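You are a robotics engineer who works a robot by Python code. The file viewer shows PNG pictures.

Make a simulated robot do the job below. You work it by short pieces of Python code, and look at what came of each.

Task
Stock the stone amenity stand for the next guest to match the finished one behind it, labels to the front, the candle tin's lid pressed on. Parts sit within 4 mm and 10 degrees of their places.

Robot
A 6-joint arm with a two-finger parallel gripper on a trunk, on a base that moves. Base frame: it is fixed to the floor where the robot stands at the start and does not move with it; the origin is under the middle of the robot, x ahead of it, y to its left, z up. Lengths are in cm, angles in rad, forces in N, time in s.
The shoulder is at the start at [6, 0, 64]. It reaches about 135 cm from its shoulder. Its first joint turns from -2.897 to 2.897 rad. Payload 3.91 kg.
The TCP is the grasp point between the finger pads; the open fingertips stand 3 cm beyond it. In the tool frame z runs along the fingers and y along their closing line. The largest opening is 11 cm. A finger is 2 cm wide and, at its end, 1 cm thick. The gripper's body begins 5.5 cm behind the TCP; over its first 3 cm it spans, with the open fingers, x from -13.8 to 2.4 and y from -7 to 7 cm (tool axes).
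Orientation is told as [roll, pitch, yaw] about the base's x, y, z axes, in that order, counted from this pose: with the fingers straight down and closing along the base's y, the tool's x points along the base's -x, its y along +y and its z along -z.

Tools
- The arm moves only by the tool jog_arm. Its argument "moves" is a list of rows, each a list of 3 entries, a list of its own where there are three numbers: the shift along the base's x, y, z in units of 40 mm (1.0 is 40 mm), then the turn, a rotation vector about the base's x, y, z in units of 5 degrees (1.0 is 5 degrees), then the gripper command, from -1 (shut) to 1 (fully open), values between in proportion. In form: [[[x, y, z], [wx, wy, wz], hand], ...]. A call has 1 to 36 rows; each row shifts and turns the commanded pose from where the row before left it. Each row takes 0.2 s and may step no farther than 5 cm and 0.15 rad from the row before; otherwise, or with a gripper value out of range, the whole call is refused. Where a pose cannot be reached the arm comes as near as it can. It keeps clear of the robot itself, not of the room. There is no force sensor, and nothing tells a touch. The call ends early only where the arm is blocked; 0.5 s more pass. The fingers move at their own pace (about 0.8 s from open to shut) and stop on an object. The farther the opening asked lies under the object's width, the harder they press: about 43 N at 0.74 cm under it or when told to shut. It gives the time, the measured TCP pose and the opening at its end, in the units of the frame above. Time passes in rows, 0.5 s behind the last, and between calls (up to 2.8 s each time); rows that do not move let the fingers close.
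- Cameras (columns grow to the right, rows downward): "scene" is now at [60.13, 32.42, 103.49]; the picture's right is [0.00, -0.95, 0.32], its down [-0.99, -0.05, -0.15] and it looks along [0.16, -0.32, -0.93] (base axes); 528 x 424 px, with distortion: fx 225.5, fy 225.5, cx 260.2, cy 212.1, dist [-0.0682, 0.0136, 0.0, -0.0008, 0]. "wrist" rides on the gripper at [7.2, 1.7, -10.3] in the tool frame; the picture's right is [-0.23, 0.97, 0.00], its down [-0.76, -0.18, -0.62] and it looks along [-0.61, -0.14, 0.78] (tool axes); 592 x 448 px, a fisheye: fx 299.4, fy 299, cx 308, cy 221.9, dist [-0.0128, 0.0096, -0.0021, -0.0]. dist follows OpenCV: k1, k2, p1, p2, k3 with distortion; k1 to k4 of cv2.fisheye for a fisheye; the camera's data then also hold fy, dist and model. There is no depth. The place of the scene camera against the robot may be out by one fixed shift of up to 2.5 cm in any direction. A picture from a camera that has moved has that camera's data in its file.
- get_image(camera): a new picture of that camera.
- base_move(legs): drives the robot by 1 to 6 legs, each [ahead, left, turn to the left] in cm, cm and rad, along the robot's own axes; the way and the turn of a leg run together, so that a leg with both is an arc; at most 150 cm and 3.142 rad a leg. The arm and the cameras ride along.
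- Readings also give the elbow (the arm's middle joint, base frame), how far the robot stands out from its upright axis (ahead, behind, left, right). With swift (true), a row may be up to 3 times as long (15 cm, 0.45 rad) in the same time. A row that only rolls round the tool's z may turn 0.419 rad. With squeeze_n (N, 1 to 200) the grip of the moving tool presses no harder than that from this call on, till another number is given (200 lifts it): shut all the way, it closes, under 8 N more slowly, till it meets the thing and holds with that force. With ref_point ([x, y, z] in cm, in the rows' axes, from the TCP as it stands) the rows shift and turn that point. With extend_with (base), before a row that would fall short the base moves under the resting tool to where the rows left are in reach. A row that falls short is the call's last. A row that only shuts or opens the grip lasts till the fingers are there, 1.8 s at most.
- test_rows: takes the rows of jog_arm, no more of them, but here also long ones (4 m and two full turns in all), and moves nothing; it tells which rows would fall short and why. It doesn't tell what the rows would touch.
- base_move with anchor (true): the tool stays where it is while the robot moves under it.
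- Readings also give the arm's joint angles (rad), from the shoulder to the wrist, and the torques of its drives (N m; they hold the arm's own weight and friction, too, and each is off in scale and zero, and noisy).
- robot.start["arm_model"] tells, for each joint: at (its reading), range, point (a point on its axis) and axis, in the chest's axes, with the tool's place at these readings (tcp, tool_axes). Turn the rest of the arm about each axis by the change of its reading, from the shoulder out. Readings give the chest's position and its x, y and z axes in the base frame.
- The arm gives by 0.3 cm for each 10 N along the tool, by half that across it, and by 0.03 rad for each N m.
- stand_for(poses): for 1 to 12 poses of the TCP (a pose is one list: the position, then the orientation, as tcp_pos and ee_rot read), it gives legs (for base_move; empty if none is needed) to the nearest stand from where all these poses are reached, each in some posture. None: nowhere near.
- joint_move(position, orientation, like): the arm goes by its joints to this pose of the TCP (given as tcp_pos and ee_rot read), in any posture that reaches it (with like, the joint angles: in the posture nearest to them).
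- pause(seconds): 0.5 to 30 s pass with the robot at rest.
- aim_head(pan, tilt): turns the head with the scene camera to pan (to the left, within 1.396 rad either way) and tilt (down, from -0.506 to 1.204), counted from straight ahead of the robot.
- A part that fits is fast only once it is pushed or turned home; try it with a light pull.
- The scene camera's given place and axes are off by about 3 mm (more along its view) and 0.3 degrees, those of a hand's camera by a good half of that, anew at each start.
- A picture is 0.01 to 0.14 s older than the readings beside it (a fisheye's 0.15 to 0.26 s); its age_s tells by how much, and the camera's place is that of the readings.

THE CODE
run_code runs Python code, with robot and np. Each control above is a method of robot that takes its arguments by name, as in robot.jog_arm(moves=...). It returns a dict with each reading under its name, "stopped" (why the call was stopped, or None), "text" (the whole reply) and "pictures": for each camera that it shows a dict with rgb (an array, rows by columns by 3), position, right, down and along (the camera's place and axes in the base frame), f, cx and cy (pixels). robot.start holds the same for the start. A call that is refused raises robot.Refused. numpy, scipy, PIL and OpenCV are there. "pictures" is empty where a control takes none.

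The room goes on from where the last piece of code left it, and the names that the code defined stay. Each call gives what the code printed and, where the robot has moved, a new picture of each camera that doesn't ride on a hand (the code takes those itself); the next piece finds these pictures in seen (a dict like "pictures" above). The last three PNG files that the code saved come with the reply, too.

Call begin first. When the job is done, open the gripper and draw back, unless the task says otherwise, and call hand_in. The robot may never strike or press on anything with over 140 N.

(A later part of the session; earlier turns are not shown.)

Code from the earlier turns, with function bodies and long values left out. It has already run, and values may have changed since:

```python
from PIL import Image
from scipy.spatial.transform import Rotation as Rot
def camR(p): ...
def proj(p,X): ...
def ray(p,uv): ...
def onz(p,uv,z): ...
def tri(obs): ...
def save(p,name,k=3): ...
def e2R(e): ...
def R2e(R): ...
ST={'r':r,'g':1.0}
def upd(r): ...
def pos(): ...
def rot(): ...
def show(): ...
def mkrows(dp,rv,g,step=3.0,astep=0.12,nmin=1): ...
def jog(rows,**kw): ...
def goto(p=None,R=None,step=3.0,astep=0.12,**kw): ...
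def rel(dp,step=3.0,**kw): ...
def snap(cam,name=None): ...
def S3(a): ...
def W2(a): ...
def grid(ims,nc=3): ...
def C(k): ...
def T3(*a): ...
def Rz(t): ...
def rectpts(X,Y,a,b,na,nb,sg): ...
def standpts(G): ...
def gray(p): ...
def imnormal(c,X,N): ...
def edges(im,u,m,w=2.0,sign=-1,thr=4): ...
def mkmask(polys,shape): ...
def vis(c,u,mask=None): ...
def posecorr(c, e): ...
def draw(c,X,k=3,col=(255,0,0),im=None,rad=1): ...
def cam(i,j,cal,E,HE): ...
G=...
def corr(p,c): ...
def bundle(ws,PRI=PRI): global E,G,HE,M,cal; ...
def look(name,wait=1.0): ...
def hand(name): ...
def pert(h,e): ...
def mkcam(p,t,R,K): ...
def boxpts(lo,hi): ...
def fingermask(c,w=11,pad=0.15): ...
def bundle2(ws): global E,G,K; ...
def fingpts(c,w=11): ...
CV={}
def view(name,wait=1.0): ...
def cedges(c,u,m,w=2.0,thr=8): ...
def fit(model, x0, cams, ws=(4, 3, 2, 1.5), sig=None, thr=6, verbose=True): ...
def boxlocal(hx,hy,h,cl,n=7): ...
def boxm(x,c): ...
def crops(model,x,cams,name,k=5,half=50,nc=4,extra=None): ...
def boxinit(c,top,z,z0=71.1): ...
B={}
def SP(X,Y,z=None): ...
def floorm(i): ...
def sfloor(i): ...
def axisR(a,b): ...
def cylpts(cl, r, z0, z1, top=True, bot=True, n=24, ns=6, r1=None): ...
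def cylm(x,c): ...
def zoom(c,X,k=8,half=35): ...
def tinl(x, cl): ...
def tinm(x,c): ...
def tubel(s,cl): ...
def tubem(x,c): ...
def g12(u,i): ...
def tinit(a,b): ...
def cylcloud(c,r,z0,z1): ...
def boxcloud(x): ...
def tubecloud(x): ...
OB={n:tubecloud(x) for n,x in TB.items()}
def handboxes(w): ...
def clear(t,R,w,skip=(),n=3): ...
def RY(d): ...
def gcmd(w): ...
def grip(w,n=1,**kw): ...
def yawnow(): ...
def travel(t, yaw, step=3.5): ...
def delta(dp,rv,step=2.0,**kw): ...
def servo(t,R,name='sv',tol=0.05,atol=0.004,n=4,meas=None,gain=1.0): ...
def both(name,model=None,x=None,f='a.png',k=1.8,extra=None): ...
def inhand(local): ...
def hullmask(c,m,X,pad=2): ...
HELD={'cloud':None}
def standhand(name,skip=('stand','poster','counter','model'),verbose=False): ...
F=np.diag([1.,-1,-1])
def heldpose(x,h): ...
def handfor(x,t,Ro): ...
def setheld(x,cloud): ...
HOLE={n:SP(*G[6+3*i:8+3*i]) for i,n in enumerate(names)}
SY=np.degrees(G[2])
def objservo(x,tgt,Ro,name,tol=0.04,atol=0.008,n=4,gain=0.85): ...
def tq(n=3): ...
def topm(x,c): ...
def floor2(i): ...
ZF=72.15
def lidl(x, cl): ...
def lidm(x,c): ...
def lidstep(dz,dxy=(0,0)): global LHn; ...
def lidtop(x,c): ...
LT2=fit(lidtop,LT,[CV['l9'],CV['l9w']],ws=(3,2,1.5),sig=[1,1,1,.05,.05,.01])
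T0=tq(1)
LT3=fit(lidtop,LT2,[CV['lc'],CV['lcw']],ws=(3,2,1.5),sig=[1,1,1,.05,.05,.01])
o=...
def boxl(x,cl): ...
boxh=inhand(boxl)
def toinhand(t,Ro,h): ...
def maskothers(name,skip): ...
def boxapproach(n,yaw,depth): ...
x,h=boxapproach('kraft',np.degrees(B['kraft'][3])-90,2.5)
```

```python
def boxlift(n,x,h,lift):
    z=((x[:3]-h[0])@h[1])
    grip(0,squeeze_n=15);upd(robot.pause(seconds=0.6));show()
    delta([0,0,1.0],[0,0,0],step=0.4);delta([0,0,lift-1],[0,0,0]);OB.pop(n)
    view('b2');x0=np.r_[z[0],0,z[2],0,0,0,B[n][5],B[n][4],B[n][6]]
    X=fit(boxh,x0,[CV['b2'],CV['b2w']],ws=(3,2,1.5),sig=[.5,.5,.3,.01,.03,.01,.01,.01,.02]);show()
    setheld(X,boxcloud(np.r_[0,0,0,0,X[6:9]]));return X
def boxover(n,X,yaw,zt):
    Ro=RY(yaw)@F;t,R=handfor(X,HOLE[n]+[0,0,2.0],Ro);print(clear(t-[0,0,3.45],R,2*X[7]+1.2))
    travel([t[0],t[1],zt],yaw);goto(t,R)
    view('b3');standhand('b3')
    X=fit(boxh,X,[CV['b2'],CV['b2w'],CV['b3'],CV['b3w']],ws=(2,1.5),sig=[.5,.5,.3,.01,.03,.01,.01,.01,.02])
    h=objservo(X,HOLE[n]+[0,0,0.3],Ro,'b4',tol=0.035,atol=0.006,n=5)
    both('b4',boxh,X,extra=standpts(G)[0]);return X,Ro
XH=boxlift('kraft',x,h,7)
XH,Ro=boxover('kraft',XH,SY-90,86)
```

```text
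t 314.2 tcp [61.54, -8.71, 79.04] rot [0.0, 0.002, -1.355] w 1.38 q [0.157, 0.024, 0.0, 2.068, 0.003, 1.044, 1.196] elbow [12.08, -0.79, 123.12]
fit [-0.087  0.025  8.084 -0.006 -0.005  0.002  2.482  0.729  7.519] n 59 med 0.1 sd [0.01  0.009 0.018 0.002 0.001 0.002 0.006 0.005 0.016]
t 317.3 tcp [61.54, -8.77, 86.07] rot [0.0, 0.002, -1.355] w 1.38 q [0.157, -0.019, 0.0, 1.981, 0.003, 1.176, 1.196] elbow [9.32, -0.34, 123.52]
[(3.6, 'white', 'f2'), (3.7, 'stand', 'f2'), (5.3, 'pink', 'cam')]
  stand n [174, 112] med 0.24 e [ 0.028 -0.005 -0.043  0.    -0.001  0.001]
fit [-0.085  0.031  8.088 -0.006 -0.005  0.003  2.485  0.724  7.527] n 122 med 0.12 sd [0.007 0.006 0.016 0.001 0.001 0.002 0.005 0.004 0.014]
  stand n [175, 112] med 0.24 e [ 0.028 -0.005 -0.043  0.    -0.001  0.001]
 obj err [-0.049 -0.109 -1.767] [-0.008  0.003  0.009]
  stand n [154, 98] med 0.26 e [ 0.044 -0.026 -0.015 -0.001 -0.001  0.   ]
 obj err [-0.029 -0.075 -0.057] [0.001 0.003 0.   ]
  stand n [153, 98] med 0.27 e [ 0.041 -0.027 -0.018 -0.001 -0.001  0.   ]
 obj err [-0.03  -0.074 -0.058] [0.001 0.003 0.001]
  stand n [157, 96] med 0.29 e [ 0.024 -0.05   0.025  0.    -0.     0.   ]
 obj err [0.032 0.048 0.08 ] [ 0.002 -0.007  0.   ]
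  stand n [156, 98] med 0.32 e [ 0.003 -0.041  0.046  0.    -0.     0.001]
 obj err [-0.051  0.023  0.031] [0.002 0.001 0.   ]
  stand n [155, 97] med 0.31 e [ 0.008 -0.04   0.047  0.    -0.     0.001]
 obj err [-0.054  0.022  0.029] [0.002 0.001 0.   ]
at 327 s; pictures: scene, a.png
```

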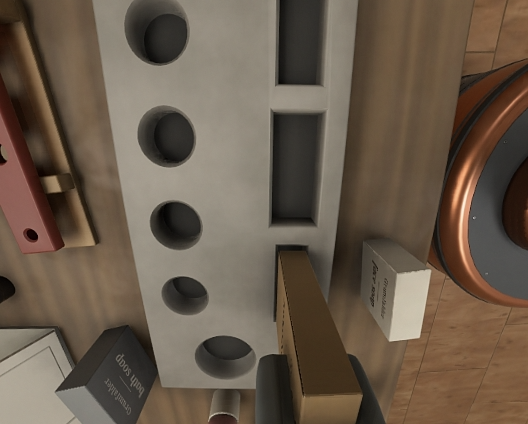

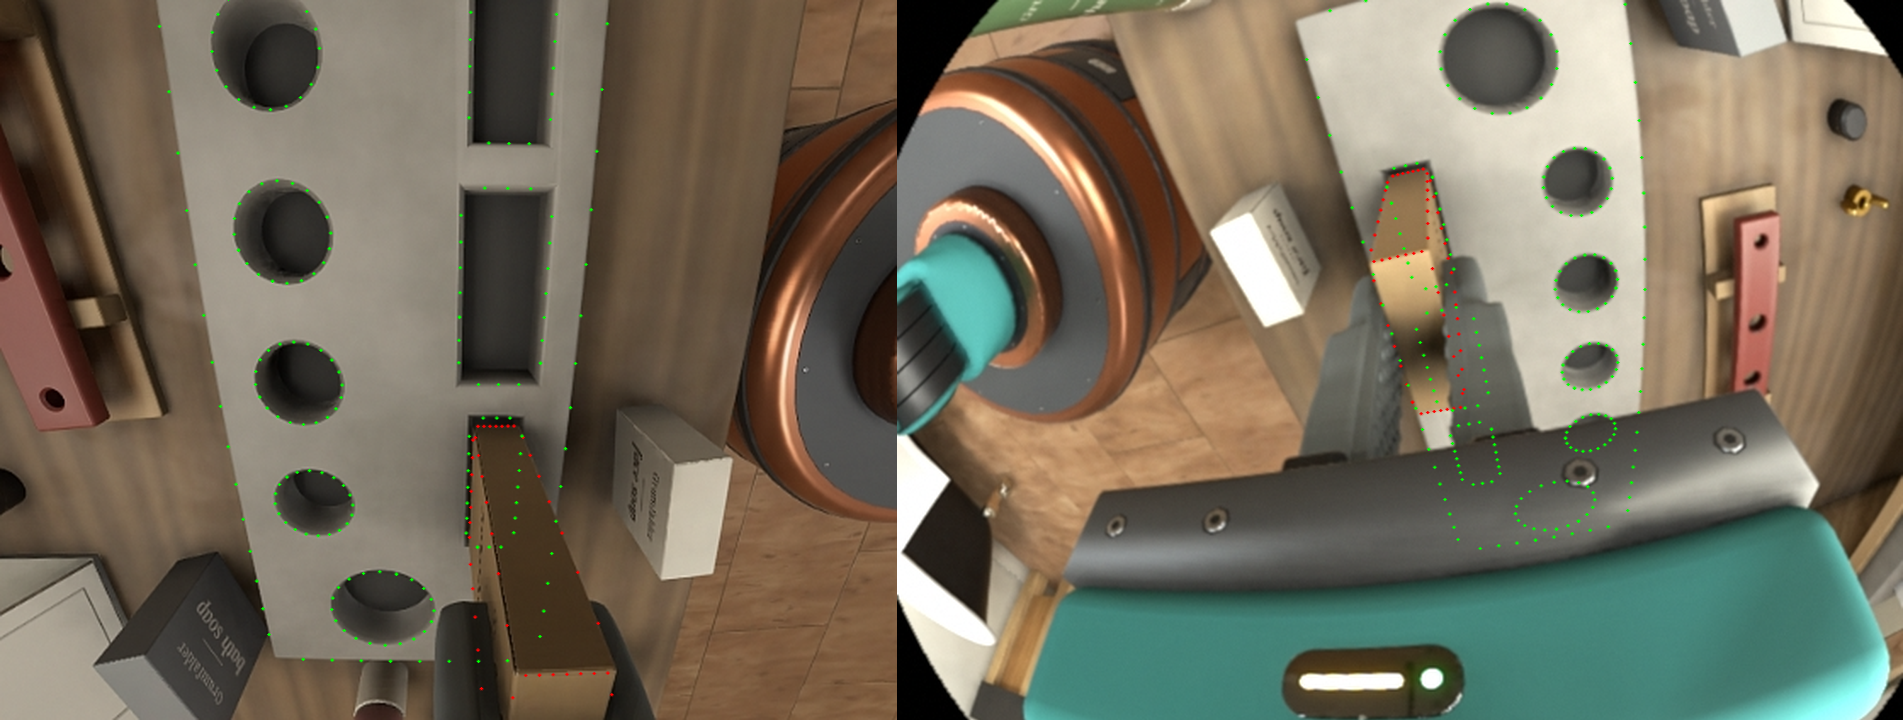

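```python
def insert(hole,X,model,sig,name='i0',step=0.38,floor=1.43,gain=0.5):
    T0=tq(2);view(name,0);h=standhand(name);p,Rn=heldpose(X,h);tot=0
    for i in range(9):
        e=HOLE[hole]-p;rem=(p[2]-(G[3]-floor));dz=-min(step,max(rem+0.08,0.15))
        delta([gain*e[0],gain*e[1],dz],[0,0,0],step=0.13);T_=tq(2);view(name,0);h=standhand(name)
        Xn=fit(model,X,[CV[name],CV[name+'w']],ws=(2.5,1.5),sig=sig,verbose=False)
        z0=p[2];p,Rn=heldpose(X,h);f=(T_[1]-T0[1])/((pos()[0]-6)/100)
        print('dz %.2f'%dz,'obj',p-HOLE[hole],'axis',Rn[:2,2],'slip',(Xn-X)[:6],'F %.1f'%f)
        if f>4 or p[2]<G[3]-floor-0.12: break
    return p-HOLE[hole],f
BSIG=[.3,.3,.3,.01,.05,.01,.001,.001,.001]
res_,f=insert('kraft',XH,boxh,BSIG)
both('i0',boxh,XH)
```

```text
stand n [155, 98] med 0.31 e [ 0.007 -0.041  0.047  0.    -0.     0.001]
  stand n [150, 96] med 0.31 e [-0.002  0.007  0.012 -0.    -0.     0.   ]
dz -0.38 obj [-0.001  0.025 -0.141] axis [-0.001  0.002] slip [ 0.098 -0.008 -0.003  0.002  0.011  0.003] F 0.1
  stand n [144, 94] med 0.28 e [ 0.016 -0.01  -0.005 -0.    -0.001 -0.   ]
dz -0.38 obj [ 0.035  0.048 -0.471] axis [-0.001  0.002] slip [-0.03  -0.016  0.017  0.003 -0.003 -0.001] F -0.3
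  stand n [143, 91] med 0.27 e [ 0.022  0.022 -0.003 -0.001 -0.001 -0.   ]
dz -0.38 obj [ 0.009 -0.037 -0.936] axis [-0.001  0.002] slip [-0.016 -0.015  0.012  0.003 -0.001 -0.001] F -0.8
  stand n [143, 88] med 0.30 e [ 0.013  0.012 -0.03  -0.    -0.    -0.   ]
dz -0.38 obj [-0.033 -0.026 -1.386] axis [-0.001  0.002] slip [-0.172  0.011  0.037 -0.002 -0.018 -0.007] F -0.4
  stand n [140, 85] med 0.30 e [ 0.002 -0.023  0.024 -0.    -0.     0.   ]
dz -0.15 obj [ 0.017 -0.004 -1.436] axis [-0.001  0.002] slip [-0.209  0.035  0.046 -0.006 -0.022 -0.007] F -0.7
  stand n [140, 87] med 0.31 e [-0.007 -0.071  0.047 -0.    -0.     0.   ]
dz -0.15 obj [ 0.008 -0.004 -1.466] axis [-0.002  0.003] slip [-0.217  0.047  0.051 -0.007 -0.023 -0.006] F 2.5
  stand n [141, 85] med 0.31 e [-0.013 -0.046  0.005 -0.    -0.     0.   ]
dz -0.15 obj [ 0.009 -0.004 -1.472] axis [-0.003  0.003] slip [-0.042  0.046  0.018 -0.007 -0.004  0.   ] F 8.7
at 340 s; pictures: scene, a.png
```

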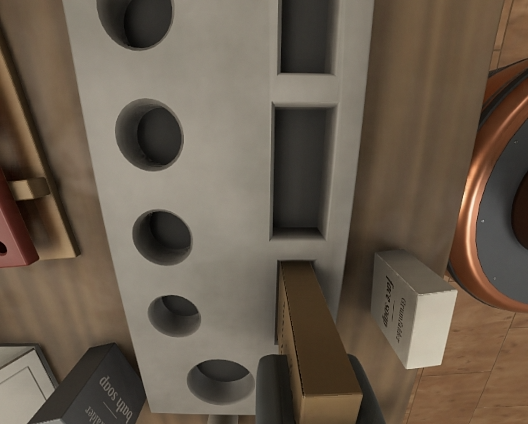

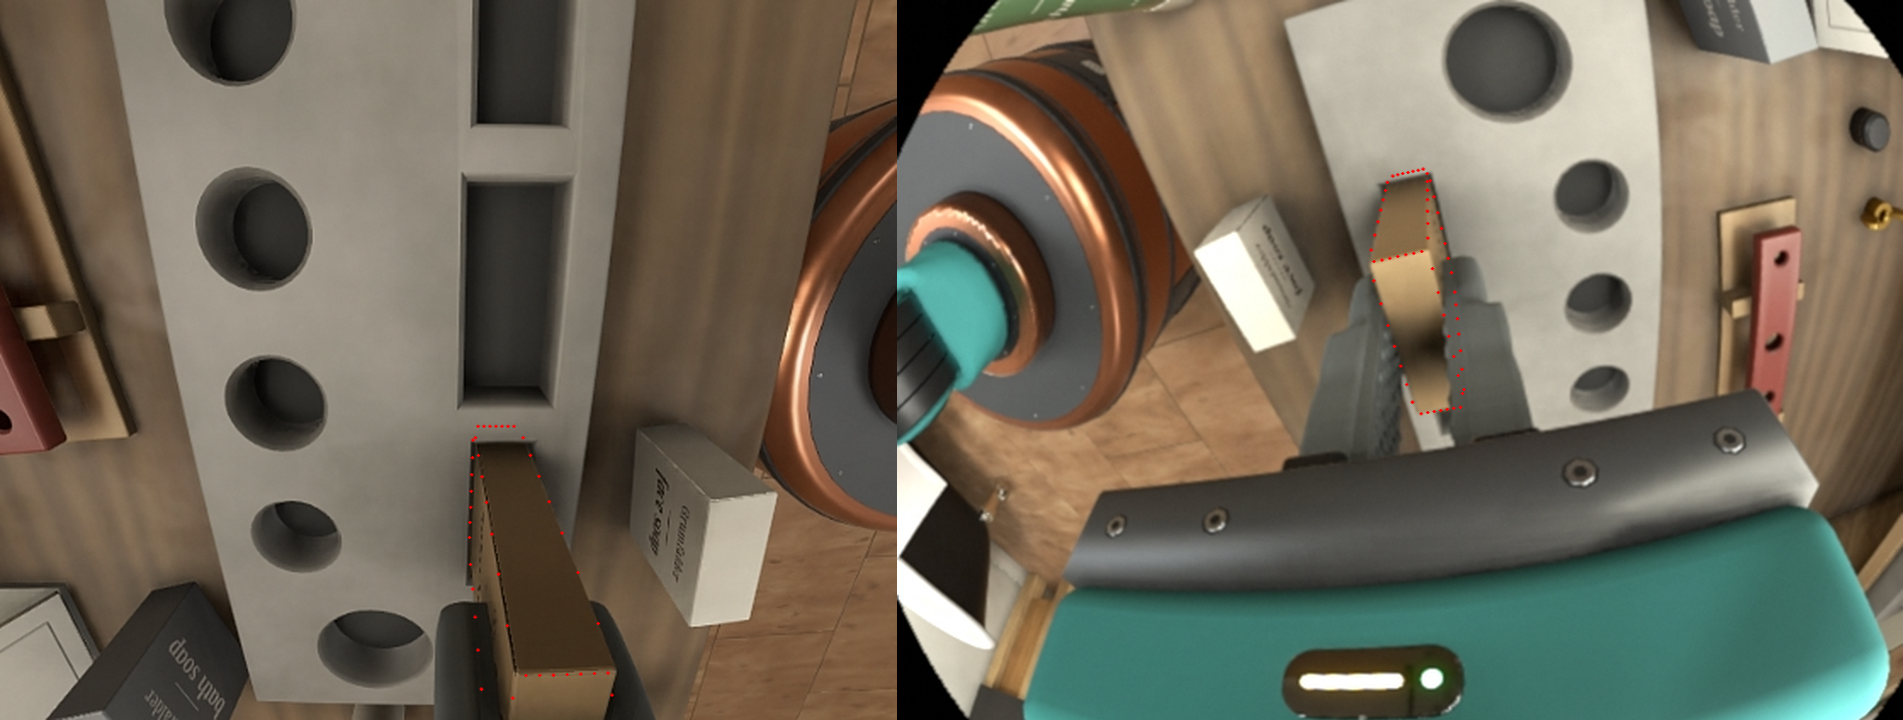

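```python
def above(model,zmin=None):
    def m(x,c):
        X,T,v=model(x,c);return X,T,v&(X[:,2]>G[3]+0.25)
    return m
PL={}
def boxrelease(n,X,f):
    delta([0,0,min(0.3,max(f,0)*0.03)],[0,0,0]);w=ST['r']['grip_width'];grip(w+0.6);grip(w+1.6);HELD['cloud']=None
    delta([0,0,4.5],[0,0,0],step=1.0)
    x0=np.r_[HOLE[n][:2],G[3]-1.46,G[2],B[n][4:]];OB[n]=boxcloud(x0)
    view('b5');standhand('b5');x=fit(above(boxm),x0,[CV['b5'],CV['b5w']],ws=(2.5,1.5),sig=[1,1,1,.1,.01,.01,.001]);PL[n]=x
    print('placed',x[:3]-HOLE[n],np.degrees(x[3]-G[2]));both('b5',above(boxm),x,'b.png')
boxrelease('kraft',XH,f)
delta([0,0,6],[0,0,0])
x,h=boxapproach('white',np.degrees(B['white'][3])-90,2.0)
```

```text
stand n [168, 124] med 0.26 e [ 0.026 -0.022 -0.027 -0.    -0.001  0.001]
fit [65.847  6.267 72.098  0.115  0.73   2.492  7.512] n 83 med 0.17 sd [0.005 0.007 0.009 0.002 0.004 0.006 0.001]
placed [-0.005  0.011 -1.48 ] 0.1458344606664861
[(0.0, 'kraft', 'head'), (1.2, 'stand', 'f1'), (1.5, 'green', 'cam')]
 err [ -0.028  -0.061 -13.086] [ 0.001 -0.009 -0.001]
 err [ 0.195 -0.084 -0.026] [-0.003  0.003 -0.002]
fit [59.353  5.944 71.008  0.228  0.942  2.347  4.122] n 97 med 0.3 sd [0.005 0.006 0.019 0.003 0.004 0.005 0.018]
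 err [ 0.146 -0.065 -2.826] [-0.003  0.003  0.001]
 err [-0.117  0.011 -0.329] [-0.003  0.003  0.002]
 err [-0.025  0.049 -0.021] [-0.    -0.006  0.002]
 err [0.078 0.038 0.021] [ 0.006  0.003 -0.007]
fit [59.334  5.928 71.019  0.226  0.927  2.351  4.133] n 92 med 0.27 sd [0.004 0.006 0.016 0.002 0.003 0.006 0.015]
in tool [0.042 0.054 5.129 0.002 0.007 0.009]
at 354 s; pictures: scene, b.png, a.png
```

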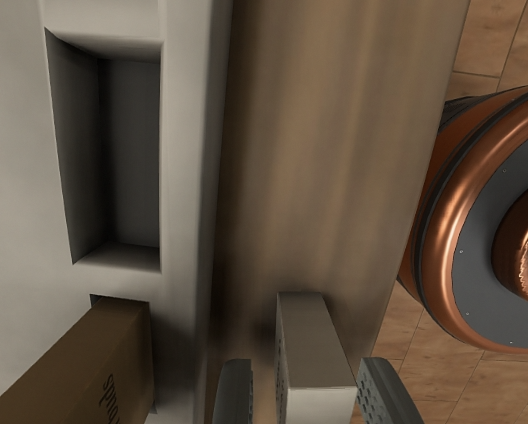

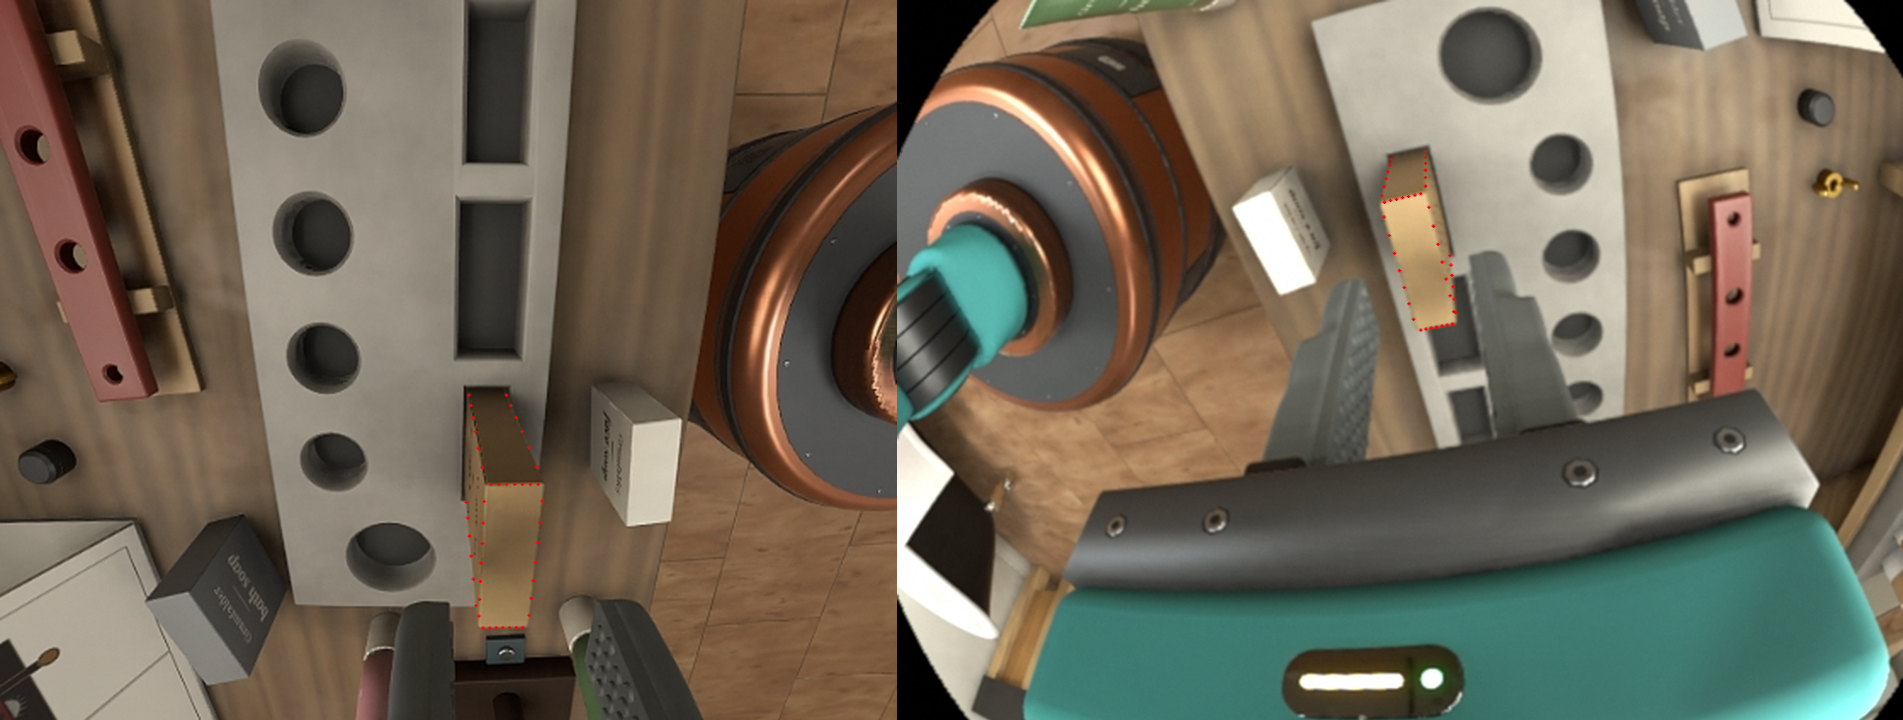

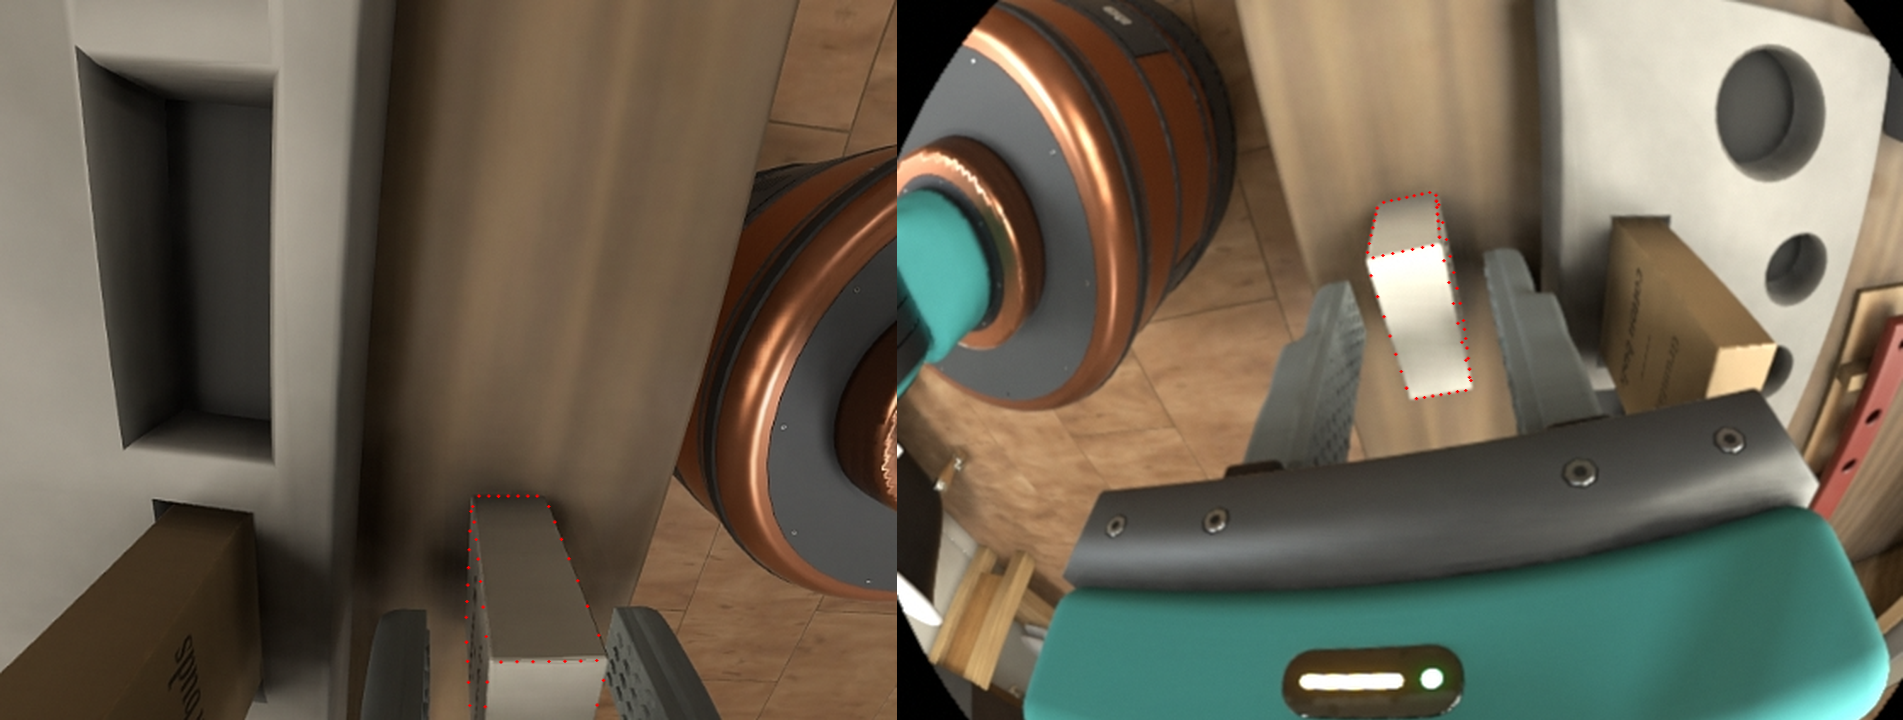

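```python
XH=boxlift('white',x,h,11)
for s in ('',):
    standhand('b2');xk=fit(above(boxm),PL['kraft'],[CV['b2'],CV['b2w']],ws=(2.5,1.5),sig=[1,1,1,.1,.01,.01,.001]);print('kraft',xk[:3]-HOLE['kraft'])
XH,Ro=boxover('white',XH,SY-90,87)
```

```text
t 356.9 tcp [59.41, 5.91, 76.15] rot [-0.003, -0.008, -1.335] w 1.84 q [-0.113, 0.01, 0.0, 2.145, -0.009, 0.986, 1.454] elbow [11.2, 0.44, 123.16]
fit [ 0.021  0.01   5.175 -0.003  0.001  0.01   2.343  0.937  4.124] n 58 med 0.16 sd [0.01  0.009 0.015 0.004 0.003 0.003 0.006 0.004 0.014]
t 360.3 tcp [59.45, 5.89, 87.09] rot [-0.003, -0.008, -1.335] w 1.84 q [-0.112, -0.063, 0.0, 2.007, -0.007, 1.197, 1.45] elbow [6.96, -0.01, 123.36]
  stand n [170, 152] med 0.24 e [ 0.011 -0.022 -0.033  0.001  0.     0.   ]
fit [65.846  6.269 72.094  0.115  0.721  2.484  7.512] n 85 med 0.17 sd [0.006 0.007 0.011 0.003 0.005 0.005 0.001]
kraft [-0.005  0.013 -1.483]
[(0.9, 'stand', 'f2'), (2.5, 'tin', 'F1'), (4.4, 'crank', 'head')]
  stand n [82, 77] med 0.27 e [-0.089  0.029  0.049  0.     0.    -0.001]
fit [ 0.027  0.018  5.171 -0.002  0.003  0.011  2.348  0.937  4.115] n 113 med 0.19 sd [0.007 0.006 0.014 0.003 0.002 0.002 0.006 0.004 0.012]
  stand n [82, 77] med 0.28 e [-0.09   0.031  0.048  0.     0.    -0.001]
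 obj err [-0.038 -0.087 -1.761] [ 0.005 -0.002  0.005]
  stand n [49, 77] med 0.31 e [-0.025  0.033 -0.029  0.    -0.    -0.001]
 obj err [ 0.125 -0.039 -0.029] [-0.003 -0.003 -0.003]
  stand n [49, 73] med 0.27 e [-0.035  0.04  -0.038  0.    -0.    -0.002]
 obj err [0.05  0.025 0.028] [ 0.004  0.004 -0.003]
  stand n [49, 77] med 0.33 e [-0.035  0.013 -0.017  0.001  0.    -0.002]
 obj err [-0.008  0.023 -0.042] [-0.003 -0.006  0.005]
at 368 s; pictures: scene, a.png
```

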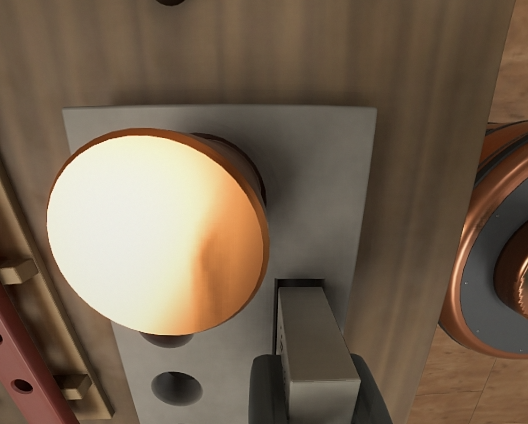

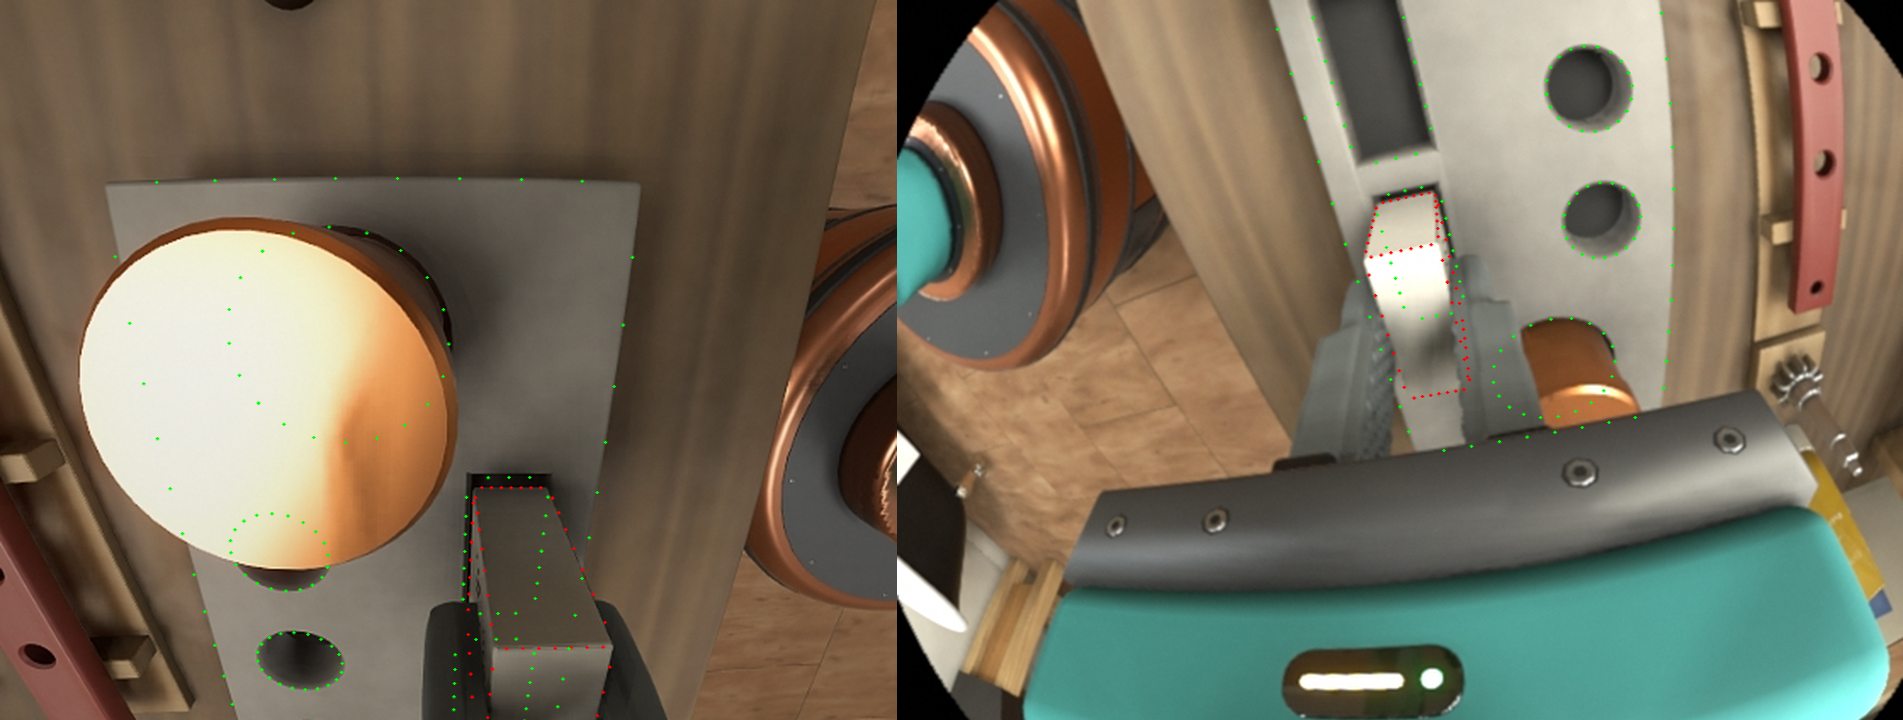

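```python
res_,f=insert('white',XH,above(boxh),BSIG,floor=1.47)
both('i0',boxh,XH)
if res_[2]<-1.35: boxrelease('white',XH,f)
```

```text
stand n [51, 77] med 0.33 e [-0.03   0.015 -0.014  0.001  0.    -0.002]
  stand n [35, 74] med 0.32 e [-0.04   0.042  0.048  0.    -0.    -0.002]
dz -0.38 obj [ 0.035 -0.031 -0.067] axis [ 0.006 -0.003] slip [ 0.056  0.019 -0.014  0.001  0.007  0.005] F 0.0
  stand n [34, 70] med 0.29 e [-0.048  0.002  0.046  0.001 -0.    -0.002]
dz -0.38 obj [-0.045  0.059 -0.465] axis [ 0.006 -0.003] slip [ 0.064  0.024 -0.015 -0.001  0.008  0.008] F -0.8
  stand n [26, 70] med 0.33 e [-0.02   0.003  0.039  0.001  0.    -0.002]
dz -0.38 obj [-0.009  0.011 -0.829] axis [ 0.006 -0.004] slip [ 0.036  0.016 -0.023 -0.     0.006  0.002] F -1.4
  stand n [19, 69] med 0.35 e [-0.037  0.036 -0.005  0.001 -0.    -0.001]
dz -0.38 obj [ 0.023 -0.06  -1.185] axis [ 0.009 -0.004] slip [ 0.073  0.018 -0.028  0.001  0.01   0.008] F 0.1
  stand n [13, 70] med 0.34 e [-0.017 -0.038  0.027  0.001 -0.    -0.001]
dz -0.37 obj [ 0.016  0.022 -1.447] axis [ 0.007 -0.   ] slip [ 0.066  0.015 -0.037  0.001  0.012  0.005] F 3.1
  stand n [14, 69] med 0.33 e [-0.005 -0.008  0.014  0.001 -0.    -0.001]
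dz -0.15 obj [ 0.02   0.01  -1.455] axis [0.004 0.001] slip [ 0.029  0.01  -0.007  0.003  0.004  0.001] F 6.2
  stand n [102, 81] med 0.25 e [-0.046  0.037  0.017 -0.     0.    -0.002]
fit [67.362 -6.839 72.114  0.114  0.94   2.337  4.13 ] n 77 med 0.2 sd [0.006 0.007 0.009 0.003 0.005 0.005 0.001]
placed [ 0.022  0.004 -1.464] 0.10654194471846398
at 385 s; pictures: scene, a.png, b.png
```

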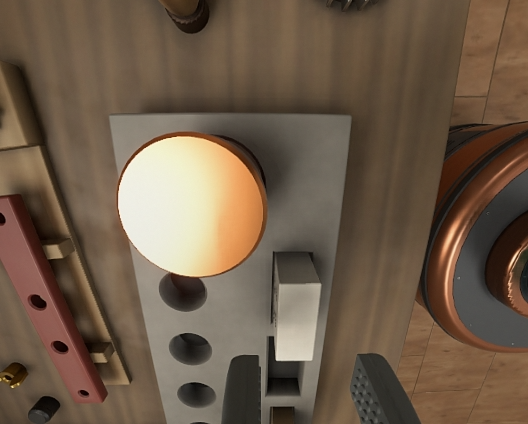

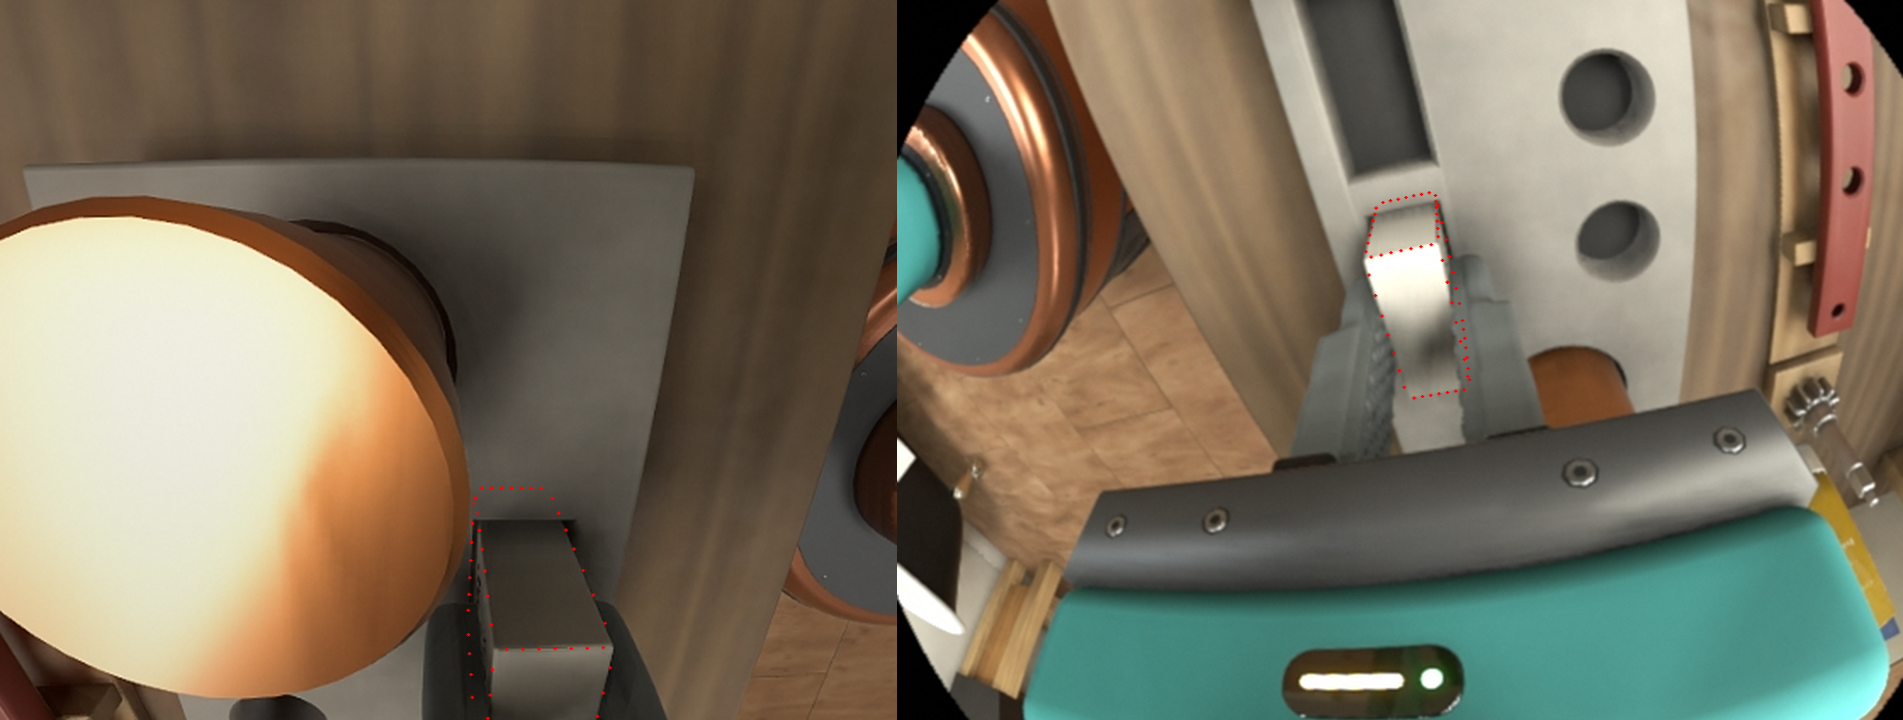

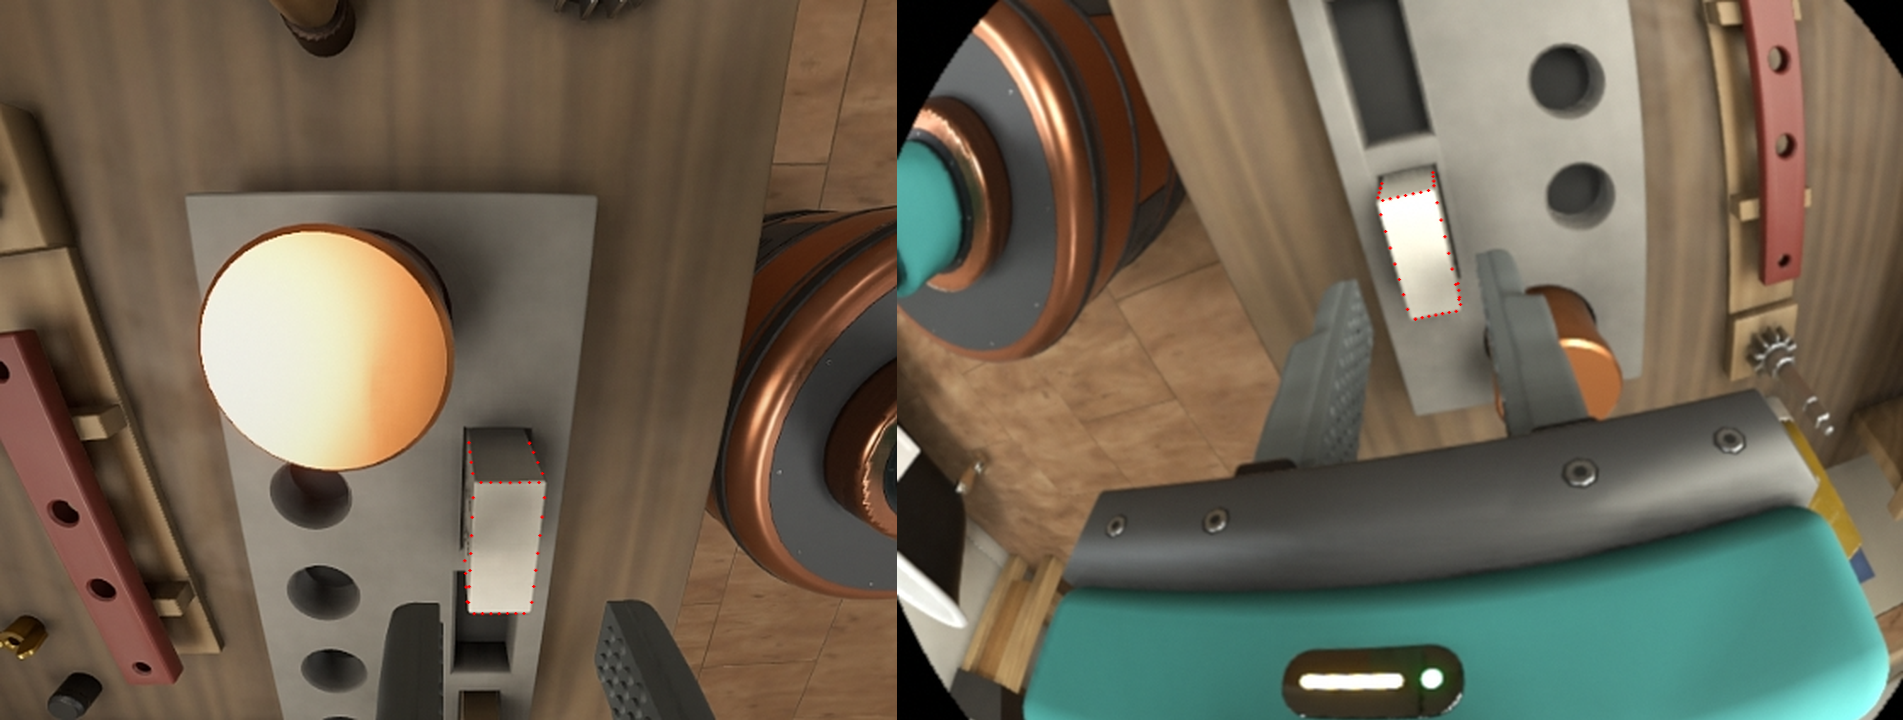

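```python
x=B['grey'];yaw=np.degrees(x[3])-90
cl=[clear(np.array([x[0],x[1],z]),RY(yaw),4.3,['grey','stand']) for z in (77.05,80,84,88,92)];print(cl)
assert min(c[0][0] for c in cl)>1.0
delta([0,0,10],[0,0,0])
x,h=boxapproach('grey',yaw,1.9)
```

```text
[[(2.7, 'pink', 'body'), (3.5, 'poster', 'head'), (6.5, 'model', 'head')], [(4.1, 'pink', 'palm'), (5.0, 'poster', 'head'), (7.3, 'model', 'head')], [(5.6, 'pink', 'F2'), (6.9, 'poster', 'head'), (9.0, 'model', 'head')], [(6.4, 'pink', 'f2'), (8.9, 'poster', 'head'), (11.2, 'model', 'head')], [(8.4, 'pink', 'f2'), (10.9, 'poster', 'head'), (12.6, 'model', 'head')]]
[(0.7, 'stand', 'f2'), (2.7, 'pink', 'body'), (3.5, 'poster', 'head')]
 err [ -0.037  -0.014 -12.024] [0.003 0.    0.005]
 err [ 0.049 -0.118 -0.195] [ 0.004 -0.001 -0.004]
fit [77.401 16.266 71.012  0.409  1.132  2.776  4.91 ] n 83 med 0.21 sd [0.005 0.006 0.02  0.002 0.004 0.006 0.016]
 err [ 0.082 -0.092 -2.901] [ 0.004 -0.001 -0.003]
 err [-0.006  0.042 -0.282] [-0.004 -0.004 -0.003]
 err [ 0.006 -0.021 -0.022] [0.002 0.003 0.005]
 err [0.069 0.072 0.044] [ 0.002  0.002 -0.004]
fit [77.4   16.28  70.995  0.41   1.132  2.777  4.926] n 69 med 0.2 sd [0.005 0.005 0.015 0.002 0.004 0.006 0.014]
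in tool [0.071 0.089 6.014 0.001 0.003 0.002]
at 397 s; pictures: scene, a.png
```

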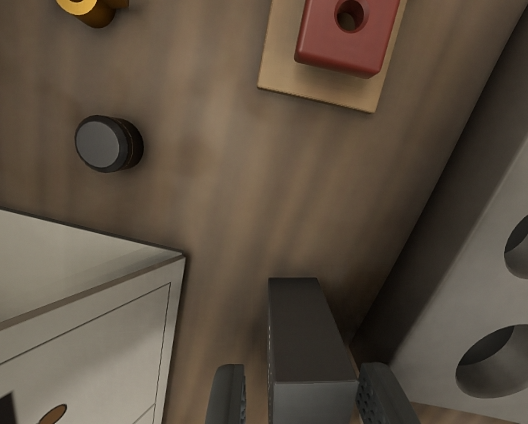

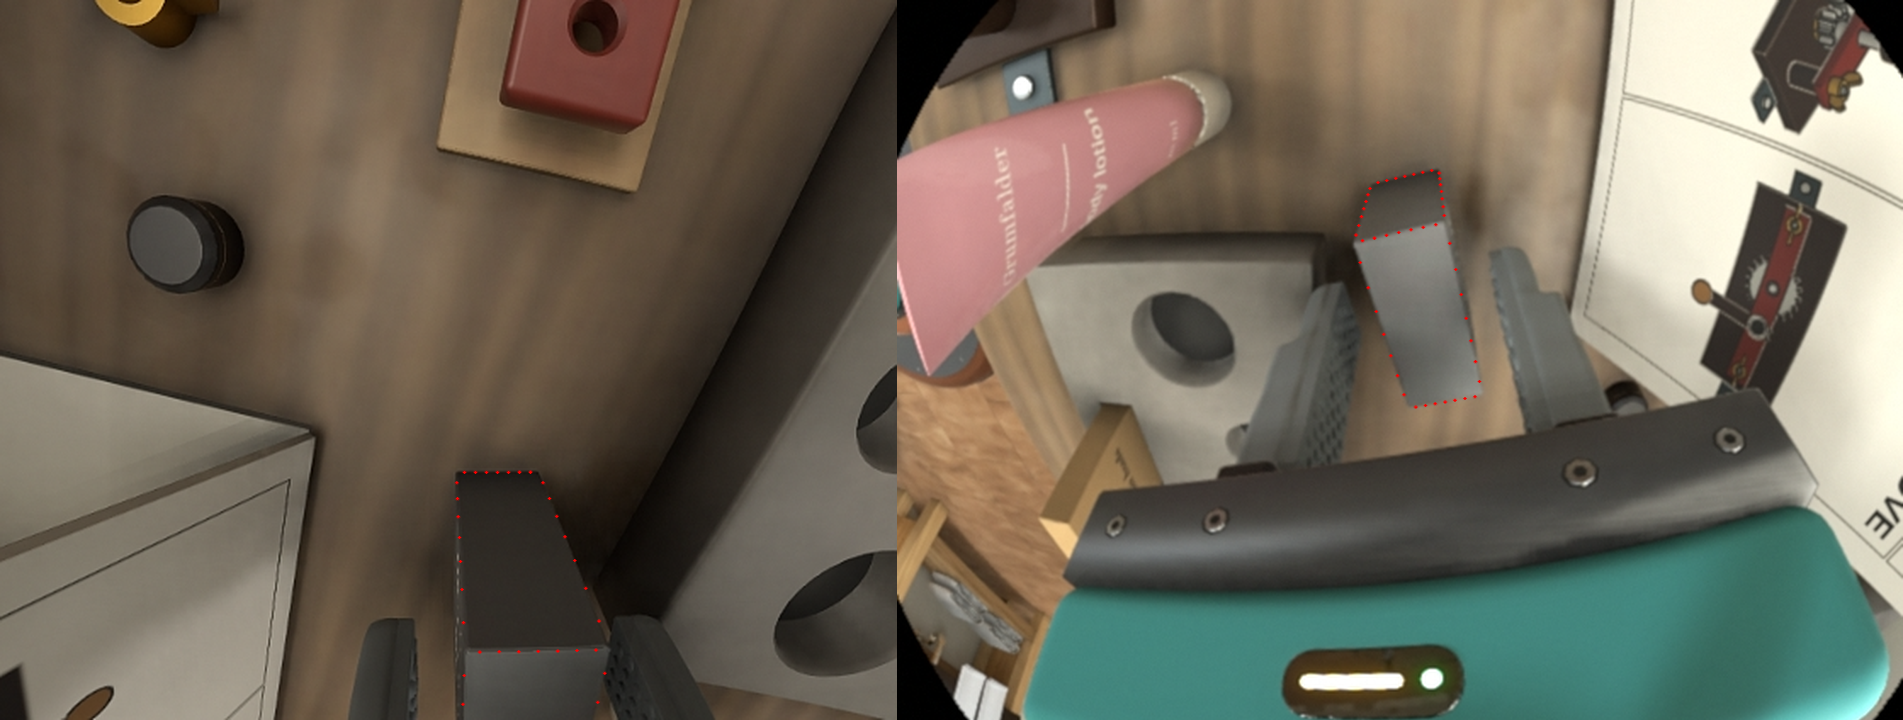

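```python
XH=boxlift('grey',x,h,13)
XH,Ro=boxover('grey',XH,SY-90,89)
```

```text
t 399.5 tcp [77.41, 16.17, 77.01] rot [-0.004, 0.0, -1.158] w 2.26 q [-0.225, 0.305, 0.0, 1.747, -0.002, 1.089, 1.384] elbow [27.54, 5.07, 119.0]
fit [ 0.077  0.026  6.034 -0.003 -0.004  0.007  2.783  1.131  4.929] n 50 med 0.16 sd [0.011 0.012 0.017 0.004 0.002 0.002 0.007 0.005 0.015]
t 403.2 tcp [77.45, 16.24, 89.87] rot [-0.006, 0.0, -1.158] w 2.26 q [-0.225, 0.244, 0.0, 1.588, -0.002, 1.311, 1.384] elbow [24.26, 4.42, 120.25]
[(1.6, 'stand', 'f2'), (3.1, 'white', 'f2'), (3.4, 'kraft', 'F1')]
  stand n [123, 95] med 0.25 e [-0.064 -0.003  0.037 -0.    -0.001  0.   ]
fit [ 0.083  0.029  6.042 -0.003 -0.003  0.007  2.785  1.129  4.938] n 106 med 0.18 sd [0.008 0.008 0.014 0.002 0.002 0.002 0.005 0.004 0.013]
  stand n [123, 95] med 0.24 e [-0.065 -0.002  0.038 -0.    -0.001  0.001]
 obj err [ 0.106 -0.09  -1.64 ] [-0.005  0.004  0.004]
  stand n [110, 88] med 0.31 e [-0.066 -0.006  0.007 -0.001 -0.001  0.001]
 obj err [ 0.016  0.149 -0.049] [ 0.004 -0.006  0.003]
  stand n [112, 92] med 0.31 e [-0.075 -0.01   0.032 -0.    -0.001  0.   ]
 obj err [ 0.026  0.033 -0.008] [-0.005  0.001 -0.005]
at 412 s; pictures: scene, a.png
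```

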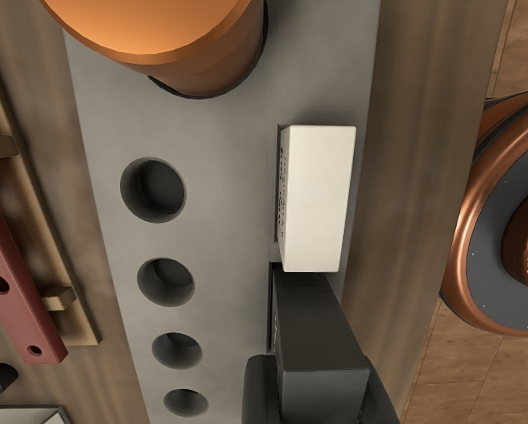

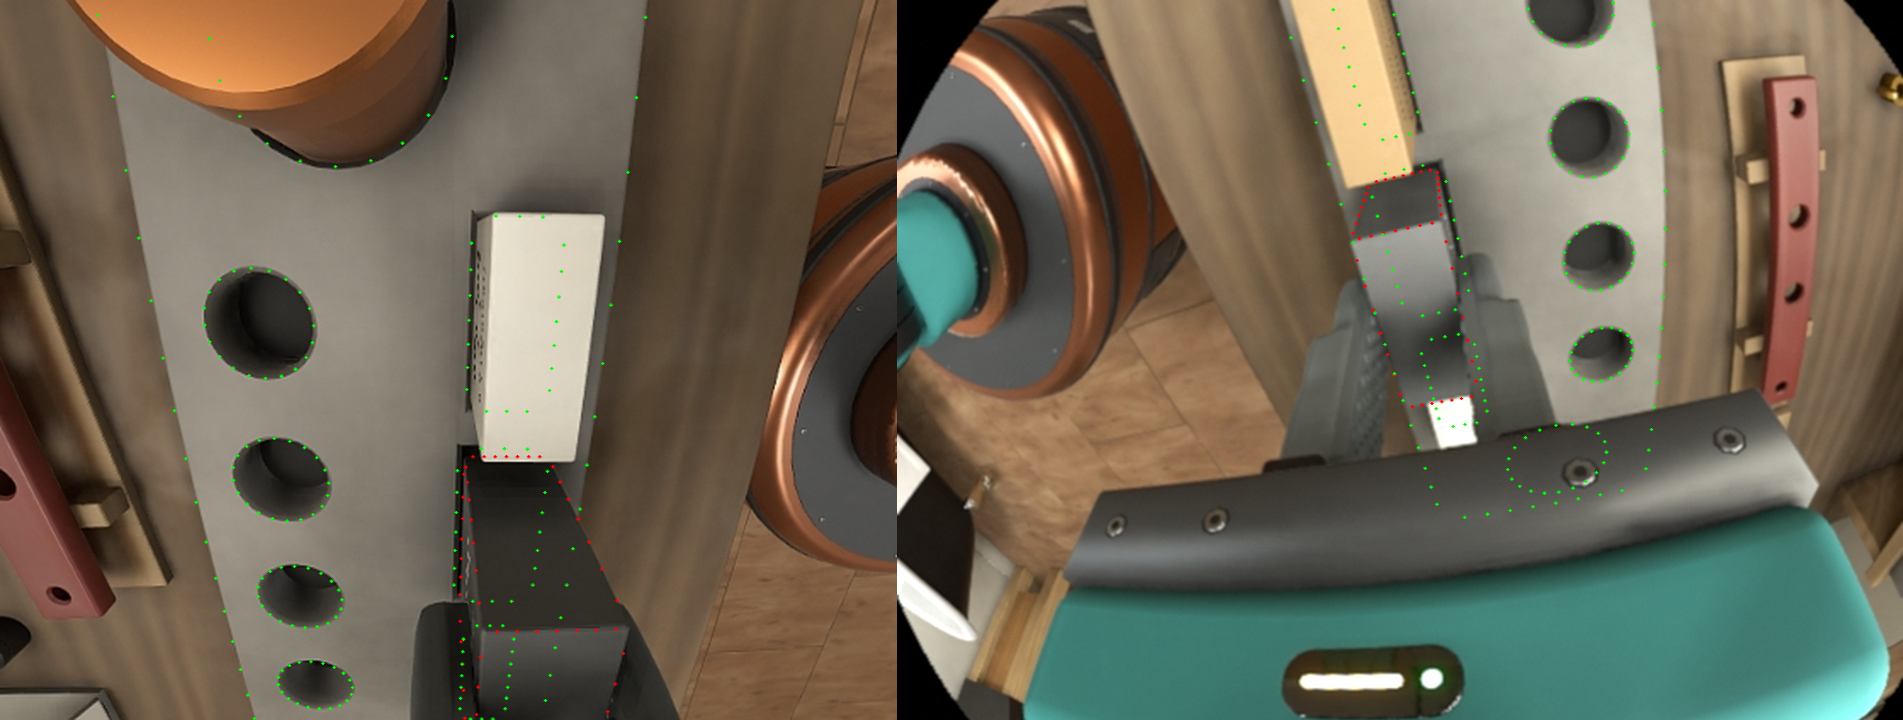

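```python
res_,f=insert('grey',XH,above(boxh),BSIG,floor=1.47)
if res_[2]<-1.35: boxrelease('grey',XH,f)
else: both('i0',boxh,XH)
```

```text
stand n [112, 92] med 0.33 e [-0.075 -0.013  0.032 -0.    -0.001  0.   ]
  stand n [96, 87] med 0.34 e [-0.002 -0.026  0.029 -0.001 -0.001  0.   ]
dz -0.38 obj [ 0.041  0.049 -0.061] axis [-0.001 -0.005] slip [ 0.039 -0.006 -0.012 -0.     0.006  0.   ] F 0.2
  stand n [91, 88] med 0.31 e [-0.055  0.015  0.056 -0.    -0.001  0.   ]
dz -0.38 obj [-0.017  0.007 -0.454] axis [-0.001 -0.006] slip [ 0.038  0.017 -0.012 -0.003  0.006  0.005] F -0.1
  stand n [88, 87] med 0.30 e [-0.09  -0.041  0.035 -0.    -0.001  0.001]
dz -0.38 obj [-0.065  0.043 -0.848] axis [-0.001 -0.005] slip [ 0.004  0.012 -0.009 -0.002  0.001  0.003] F -0.6
  stand n [80, 85] med 0.31 e [-0.036 -0.028  0.012 -0.001 -0.001  0.001]
dz -0.38 obj [-0.05   0.014 -1.285] axis [-0.001 -0.005] slip [ 0.038  0.004 -0.015 -0.001  0.007  0.004] F -0.1
  stand n [76, 85] med 0.32 e [-0.072  0.01   0.011 -0.001 -0.001  0.001]
dz -0.27 obj [-0.021 -0.021 -1.439] axis [-0.002 -0.004] slip [ 0.032  0.007 -0.012 -0.001  0.006  0.004] F 0.4
  stand n [79, 86] med 0.33 e [-0.051 -0.009  0.037 -0.001 -0.001  0.001]
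dz -0.15 obj [ 0.017 -0.042 -1.458] axis [0.003 0.001] slip [ 0.035 -0.007 -0.018  0.001  0.006  0.003] F 6.3
  stand n [109, 87] med 0.20 e [-0.013  0.008  0.078 -0.    -0.001 -0.001]
fit [66.617 -0.461 72.114  0.12   1.124  2.784  4.921] n 75 med 0.19 sd [0.006 0.007 0.01  0.003 0.005 0.006 0.001]
placed [ 0.017 -0.041 -1.463] 0.439545646652325
at 428 s; pictures: scene, b.png
```

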